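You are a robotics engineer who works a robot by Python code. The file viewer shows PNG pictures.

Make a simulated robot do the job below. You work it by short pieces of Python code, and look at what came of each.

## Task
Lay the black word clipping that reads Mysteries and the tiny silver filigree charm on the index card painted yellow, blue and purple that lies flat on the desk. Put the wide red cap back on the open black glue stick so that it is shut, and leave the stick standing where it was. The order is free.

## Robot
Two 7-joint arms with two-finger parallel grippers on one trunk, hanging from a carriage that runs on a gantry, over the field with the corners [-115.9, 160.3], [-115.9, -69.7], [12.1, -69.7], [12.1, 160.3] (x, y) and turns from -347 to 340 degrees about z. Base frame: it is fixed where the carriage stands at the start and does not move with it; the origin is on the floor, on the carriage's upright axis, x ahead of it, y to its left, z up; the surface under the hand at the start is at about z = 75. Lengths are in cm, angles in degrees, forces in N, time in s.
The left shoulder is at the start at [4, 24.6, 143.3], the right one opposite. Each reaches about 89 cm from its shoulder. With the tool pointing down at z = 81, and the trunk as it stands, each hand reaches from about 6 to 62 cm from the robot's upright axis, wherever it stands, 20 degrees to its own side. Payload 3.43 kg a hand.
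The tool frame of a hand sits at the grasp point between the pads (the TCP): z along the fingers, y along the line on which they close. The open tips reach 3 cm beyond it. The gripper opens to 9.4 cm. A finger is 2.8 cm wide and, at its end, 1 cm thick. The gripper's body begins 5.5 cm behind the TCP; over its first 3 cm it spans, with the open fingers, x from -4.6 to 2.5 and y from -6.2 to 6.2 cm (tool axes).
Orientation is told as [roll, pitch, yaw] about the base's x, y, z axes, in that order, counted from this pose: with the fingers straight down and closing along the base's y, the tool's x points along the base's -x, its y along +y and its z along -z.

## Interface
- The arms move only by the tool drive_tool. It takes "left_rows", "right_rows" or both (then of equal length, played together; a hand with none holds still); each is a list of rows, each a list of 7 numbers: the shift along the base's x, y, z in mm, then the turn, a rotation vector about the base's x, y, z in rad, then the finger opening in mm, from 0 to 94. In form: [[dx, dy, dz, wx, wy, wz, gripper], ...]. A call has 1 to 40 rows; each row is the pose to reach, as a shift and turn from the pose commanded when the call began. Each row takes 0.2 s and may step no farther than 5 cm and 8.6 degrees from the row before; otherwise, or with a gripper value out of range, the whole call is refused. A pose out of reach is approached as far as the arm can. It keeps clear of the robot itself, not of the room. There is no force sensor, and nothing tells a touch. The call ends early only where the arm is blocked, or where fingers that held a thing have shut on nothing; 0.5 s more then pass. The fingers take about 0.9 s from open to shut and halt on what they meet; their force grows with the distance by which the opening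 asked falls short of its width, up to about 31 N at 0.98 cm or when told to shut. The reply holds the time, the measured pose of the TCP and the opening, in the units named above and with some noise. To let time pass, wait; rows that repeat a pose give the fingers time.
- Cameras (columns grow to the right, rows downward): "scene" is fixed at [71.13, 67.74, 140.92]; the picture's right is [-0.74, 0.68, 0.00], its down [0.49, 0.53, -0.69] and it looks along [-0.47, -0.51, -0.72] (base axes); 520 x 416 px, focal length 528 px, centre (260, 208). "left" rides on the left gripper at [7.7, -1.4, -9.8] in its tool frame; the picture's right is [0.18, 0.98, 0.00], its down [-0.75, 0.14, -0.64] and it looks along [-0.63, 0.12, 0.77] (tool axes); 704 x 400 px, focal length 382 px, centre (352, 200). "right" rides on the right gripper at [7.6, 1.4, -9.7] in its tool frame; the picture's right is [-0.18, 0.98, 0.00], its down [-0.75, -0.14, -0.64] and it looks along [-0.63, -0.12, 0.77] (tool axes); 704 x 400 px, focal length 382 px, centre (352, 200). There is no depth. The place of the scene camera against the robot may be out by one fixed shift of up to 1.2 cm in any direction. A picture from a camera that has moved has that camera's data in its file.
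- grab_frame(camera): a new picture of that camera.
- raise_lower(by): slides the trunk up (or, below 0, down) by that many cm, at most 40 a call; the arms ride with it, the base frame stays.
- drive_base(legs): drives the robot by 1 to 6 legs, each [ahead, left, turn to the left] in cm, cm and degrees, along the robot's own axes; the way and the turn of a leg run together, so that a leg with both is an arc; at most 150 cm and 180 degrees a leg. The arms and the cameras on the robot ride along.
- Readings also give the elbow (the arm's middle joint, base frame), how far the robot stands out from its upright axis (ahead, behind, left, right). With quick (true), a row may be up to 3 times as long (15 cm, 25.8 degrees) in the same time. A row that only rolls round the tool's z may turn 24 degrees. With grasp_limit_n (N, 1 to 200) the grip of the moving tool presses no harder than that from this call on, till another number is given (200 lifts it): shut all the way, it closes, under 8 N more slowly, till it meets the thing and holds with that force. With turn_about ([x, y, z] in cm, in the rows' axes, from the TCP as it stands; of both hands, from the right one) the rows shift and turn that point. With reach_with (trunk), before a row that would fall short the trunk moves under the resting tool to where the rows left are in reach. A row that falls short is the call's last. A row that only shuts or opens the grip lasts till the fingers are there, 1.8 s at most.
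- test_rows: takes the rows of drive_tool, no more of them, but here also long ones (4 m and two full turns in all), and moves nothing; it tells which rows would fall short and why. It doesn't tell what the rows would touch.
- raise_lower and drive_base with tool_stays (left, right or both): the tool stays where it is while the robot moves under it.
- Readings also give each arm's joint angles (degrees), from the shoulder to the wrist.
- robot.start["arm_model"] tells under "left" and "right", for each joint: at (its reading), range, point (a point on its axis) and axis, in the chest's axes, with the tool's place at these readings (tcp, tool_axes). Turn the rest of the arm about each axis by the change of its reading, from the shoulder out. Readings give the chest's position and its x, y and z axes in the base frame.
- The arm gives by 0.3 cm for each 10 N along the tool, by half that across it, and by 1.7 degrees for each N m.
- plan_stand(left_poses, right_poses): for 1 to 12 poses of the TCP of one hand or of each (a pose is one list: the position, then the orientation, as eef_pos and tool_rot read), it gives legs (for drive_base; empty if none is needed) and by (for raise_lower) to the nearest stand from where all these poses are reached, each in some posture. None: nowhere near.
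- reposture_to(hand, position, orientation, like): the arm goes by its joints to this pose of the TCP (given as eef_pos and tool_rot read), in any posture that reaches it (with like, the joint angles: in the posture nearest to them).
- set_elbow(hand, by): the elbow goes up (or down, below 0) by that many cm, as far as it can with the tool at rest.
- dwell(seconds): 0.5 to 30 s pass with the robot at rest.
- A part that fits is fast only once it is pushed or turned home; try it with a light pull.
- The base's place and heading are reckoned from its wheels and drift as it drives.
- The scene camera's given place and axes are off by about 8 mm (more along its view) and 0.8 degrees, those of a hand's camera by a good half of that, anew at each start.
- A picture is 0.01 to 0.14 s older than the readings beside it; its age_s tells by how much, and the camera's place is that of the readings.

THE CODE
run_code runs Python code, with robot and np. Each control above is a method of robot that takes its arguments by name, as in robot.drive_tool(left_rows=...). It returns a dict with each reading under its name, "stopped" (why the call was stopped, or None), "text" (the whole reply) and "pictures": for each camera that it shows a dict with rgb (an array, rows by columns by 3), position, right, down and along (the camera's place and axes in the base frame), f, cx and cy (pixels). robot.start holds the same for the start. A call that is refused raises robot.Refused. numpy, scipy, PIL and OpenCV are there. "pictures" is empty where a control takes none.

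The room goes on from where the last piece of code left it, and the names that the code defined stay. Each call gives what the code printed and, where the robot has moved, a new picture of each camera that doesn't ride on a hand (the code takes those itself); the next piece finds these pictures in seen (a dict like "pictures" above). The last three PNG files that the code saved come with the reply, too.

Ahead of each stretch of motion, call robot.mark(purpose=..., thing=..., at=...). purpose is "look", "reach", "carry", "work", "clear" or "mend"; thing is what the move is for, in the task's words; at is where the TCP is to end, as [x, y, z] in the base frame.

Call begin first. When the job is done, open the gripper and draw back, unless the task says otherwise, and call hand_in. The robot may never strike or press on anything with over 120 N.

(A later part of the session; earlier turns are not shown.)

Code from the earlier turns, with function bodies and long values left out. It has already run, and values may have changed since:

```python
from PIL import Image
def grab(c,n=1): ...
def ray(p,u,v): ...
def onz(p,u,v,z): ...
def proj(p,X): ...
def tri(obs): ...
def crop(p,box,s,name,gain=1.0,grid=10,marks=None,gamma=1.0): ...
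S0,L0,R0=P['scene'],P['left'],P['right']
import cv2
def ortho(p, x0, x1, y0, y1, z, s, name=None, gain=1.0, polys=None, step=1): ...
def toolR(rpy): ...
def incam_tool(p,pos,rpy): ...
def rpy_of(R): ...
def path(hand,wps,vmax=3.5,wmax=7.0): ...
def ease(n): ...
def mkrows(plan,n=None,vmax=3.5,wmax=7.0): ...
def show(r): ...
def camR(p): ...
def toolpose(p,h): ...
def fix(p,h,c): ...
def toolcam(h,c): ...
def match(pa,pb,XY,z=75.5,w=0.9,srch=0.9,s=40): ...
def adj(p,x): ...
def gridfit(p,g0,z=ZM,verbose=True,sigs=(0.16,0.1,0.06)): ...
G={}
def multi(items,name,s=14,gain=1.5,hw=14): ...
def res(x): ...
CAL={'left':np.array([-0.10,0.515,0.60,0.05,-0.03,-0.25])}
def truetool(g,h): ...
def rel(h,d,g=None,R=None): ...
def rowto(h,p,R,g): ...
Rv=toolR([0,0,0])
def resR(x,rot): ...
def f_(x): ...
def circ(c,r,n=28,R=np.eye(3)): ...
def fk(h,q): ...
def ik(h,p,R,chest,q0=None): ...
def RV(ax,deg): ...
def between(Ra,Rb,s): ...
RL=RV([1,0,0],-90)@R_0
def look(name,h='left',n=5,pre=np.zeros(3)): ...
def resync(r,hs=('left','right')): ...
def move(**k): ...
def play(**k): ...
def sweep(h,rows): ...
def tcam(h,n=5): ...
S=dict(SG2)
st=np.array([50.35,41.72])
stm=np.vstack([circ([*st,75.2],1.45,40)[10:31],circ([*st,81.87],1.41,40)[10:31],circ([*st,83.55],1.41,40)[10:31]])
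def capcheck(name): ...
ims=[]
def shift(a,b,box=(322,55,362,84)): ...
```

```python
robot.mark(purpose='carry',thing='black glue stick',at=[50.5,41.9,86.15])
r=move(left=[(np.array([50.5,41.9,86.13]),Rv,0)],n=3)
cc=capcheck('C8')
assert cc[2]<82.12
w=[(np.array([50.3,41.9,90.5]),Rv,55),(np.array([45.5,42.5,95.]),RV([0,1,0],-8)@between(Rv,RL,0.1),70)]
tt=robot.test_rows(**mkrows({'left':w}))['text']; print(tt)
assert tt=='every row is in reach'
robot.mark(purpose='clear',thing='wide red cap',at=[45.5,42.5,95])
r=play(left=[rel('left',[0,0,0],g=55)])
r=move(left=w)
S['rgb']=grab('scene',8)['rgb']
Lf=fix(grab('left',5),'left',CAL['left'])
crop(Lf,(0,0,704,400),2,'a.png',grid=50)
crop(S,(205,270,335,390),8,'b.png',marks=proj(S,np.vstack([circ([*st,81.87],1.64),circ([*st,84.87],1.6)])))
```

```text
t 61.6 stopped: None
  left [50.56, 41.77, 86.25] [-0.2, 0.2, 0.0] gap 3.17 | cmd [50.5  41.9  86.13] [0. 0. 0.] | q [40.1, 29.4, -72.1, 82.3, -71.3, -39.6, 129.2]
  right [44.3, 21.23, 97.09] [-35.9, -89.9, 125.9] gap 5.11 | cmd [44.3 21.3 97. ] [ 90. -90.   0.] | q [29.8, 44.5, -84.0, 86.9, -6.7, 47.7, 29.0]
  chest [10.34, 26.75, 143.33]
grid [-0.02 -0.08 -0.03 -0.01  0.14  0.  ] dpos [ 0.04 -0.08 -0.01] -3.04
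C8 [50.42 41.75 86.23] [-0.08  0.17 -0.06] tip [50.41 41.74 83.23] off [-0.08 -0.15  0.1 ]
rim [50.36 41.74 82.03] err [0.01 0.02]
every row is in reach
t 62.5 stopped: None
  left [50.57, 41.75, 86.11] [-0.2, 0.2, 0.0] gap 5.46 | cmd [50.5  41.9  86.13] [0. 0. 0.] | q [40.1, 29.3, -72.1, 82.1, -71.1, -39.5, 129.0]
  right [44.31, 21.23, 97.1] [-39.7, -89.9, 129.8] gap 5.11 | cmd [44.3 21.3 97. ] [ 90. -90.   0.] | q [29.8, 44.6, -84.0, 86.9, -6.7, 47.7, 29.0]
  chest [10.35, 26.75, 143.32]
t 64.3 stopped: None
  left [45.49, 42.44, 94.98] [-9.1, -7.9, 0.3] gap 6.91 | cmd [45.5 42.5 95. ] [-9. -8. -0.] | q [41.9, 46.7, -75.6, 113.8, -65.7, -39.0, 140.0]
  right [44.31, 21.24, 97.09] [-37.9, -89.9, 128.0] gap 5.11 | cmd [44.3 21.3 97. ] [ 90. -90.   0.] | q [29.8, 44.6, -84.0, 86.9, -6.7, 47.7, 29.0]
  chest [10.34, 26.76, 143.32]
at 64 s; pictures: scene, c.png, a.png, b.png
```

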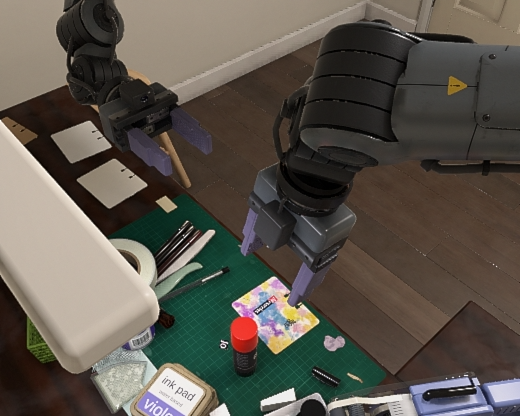

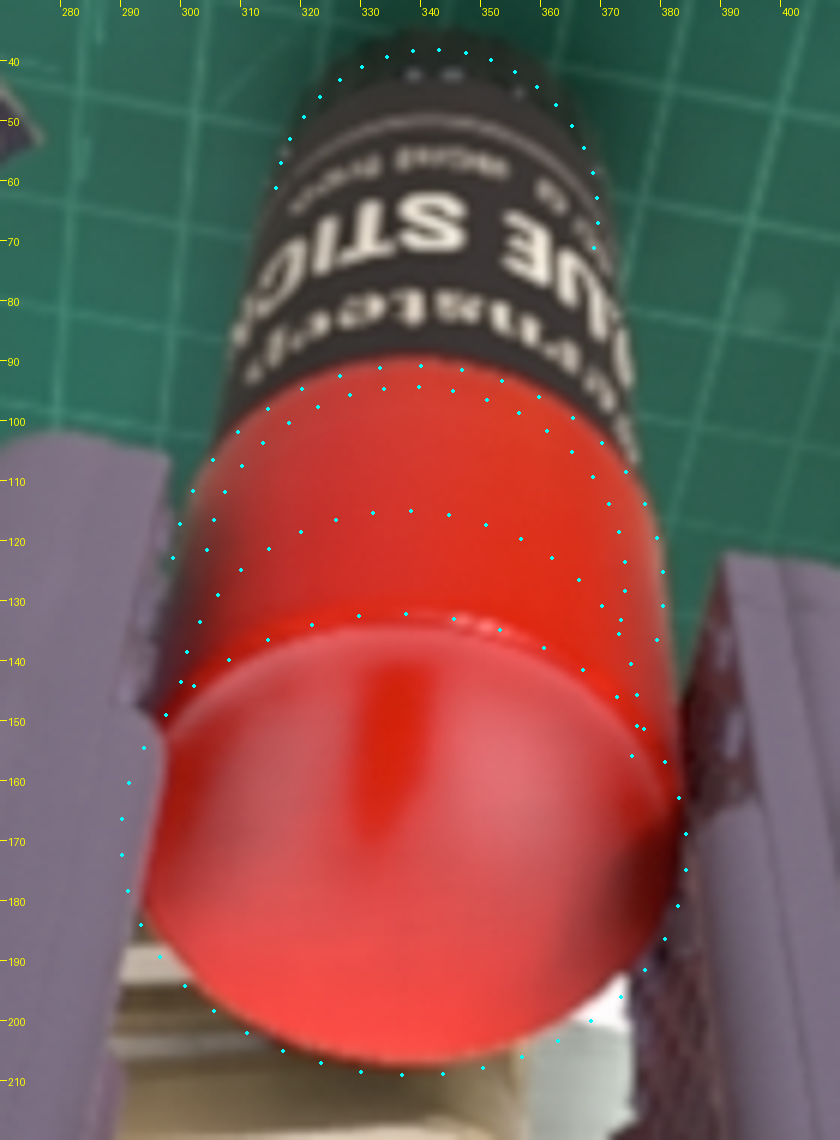

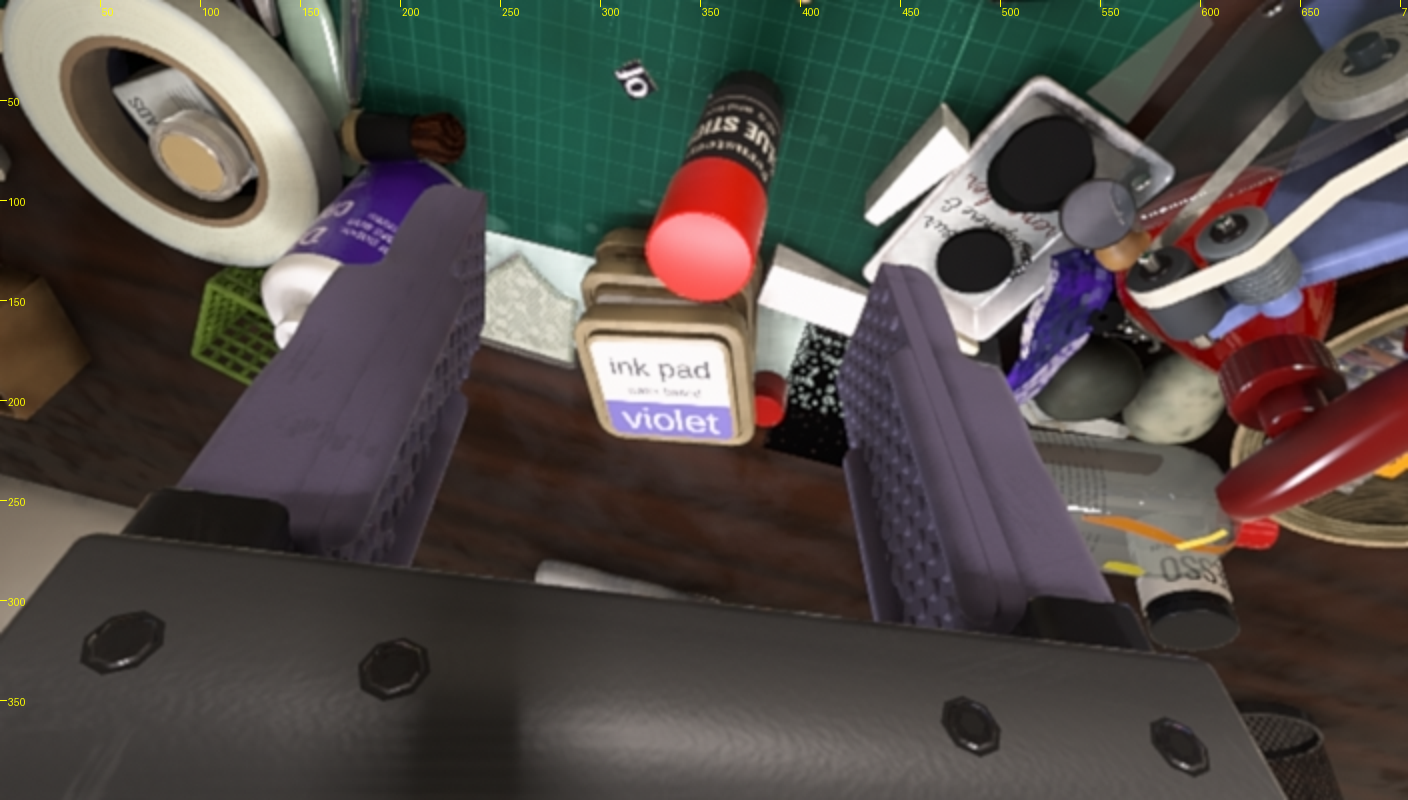

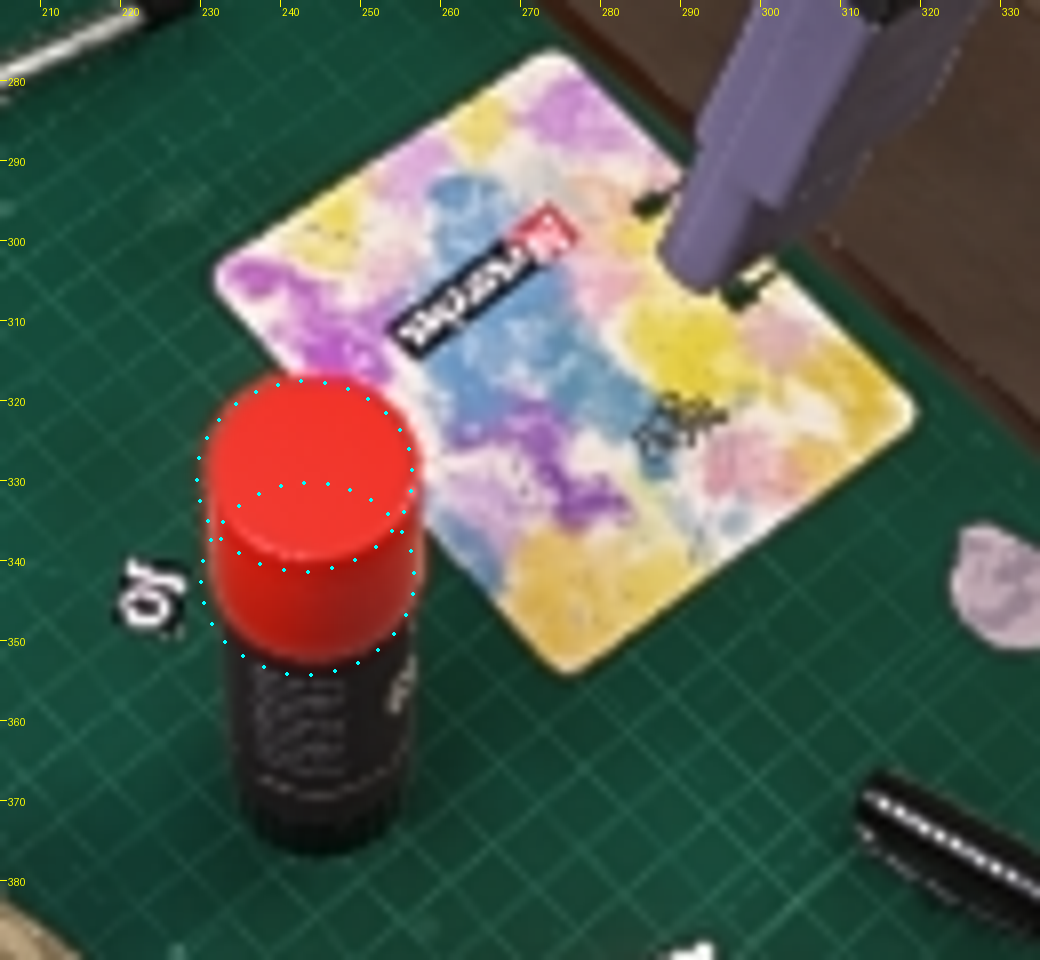

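```python
a=S0['rgb'].astype(float); b=S['rgb'].astype(float)
d=np.clip(np.abs(a-b).max(2)*3,0,255).astype(np.uint8)
Image.fromarray(np.hstack([S0['rgb'],S['rgb'],np.dstack([d]*3)])).save('a.png')
print(tri([(S,244,328.5),(Lf,349.3,127.5)]))
```

```text
(array([50.19, 41.68, 84.85]), [0.009820652777739802, 0.00982065277773335])
at 64 s; pictures: a.png
```

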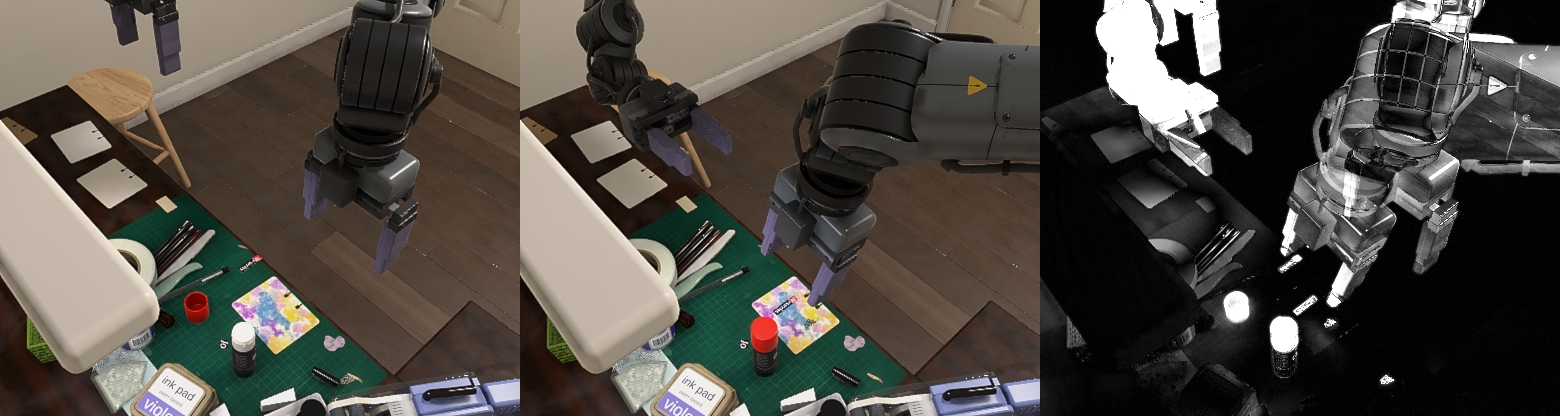

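Request:
hand_in()

```text
Handed in.
```

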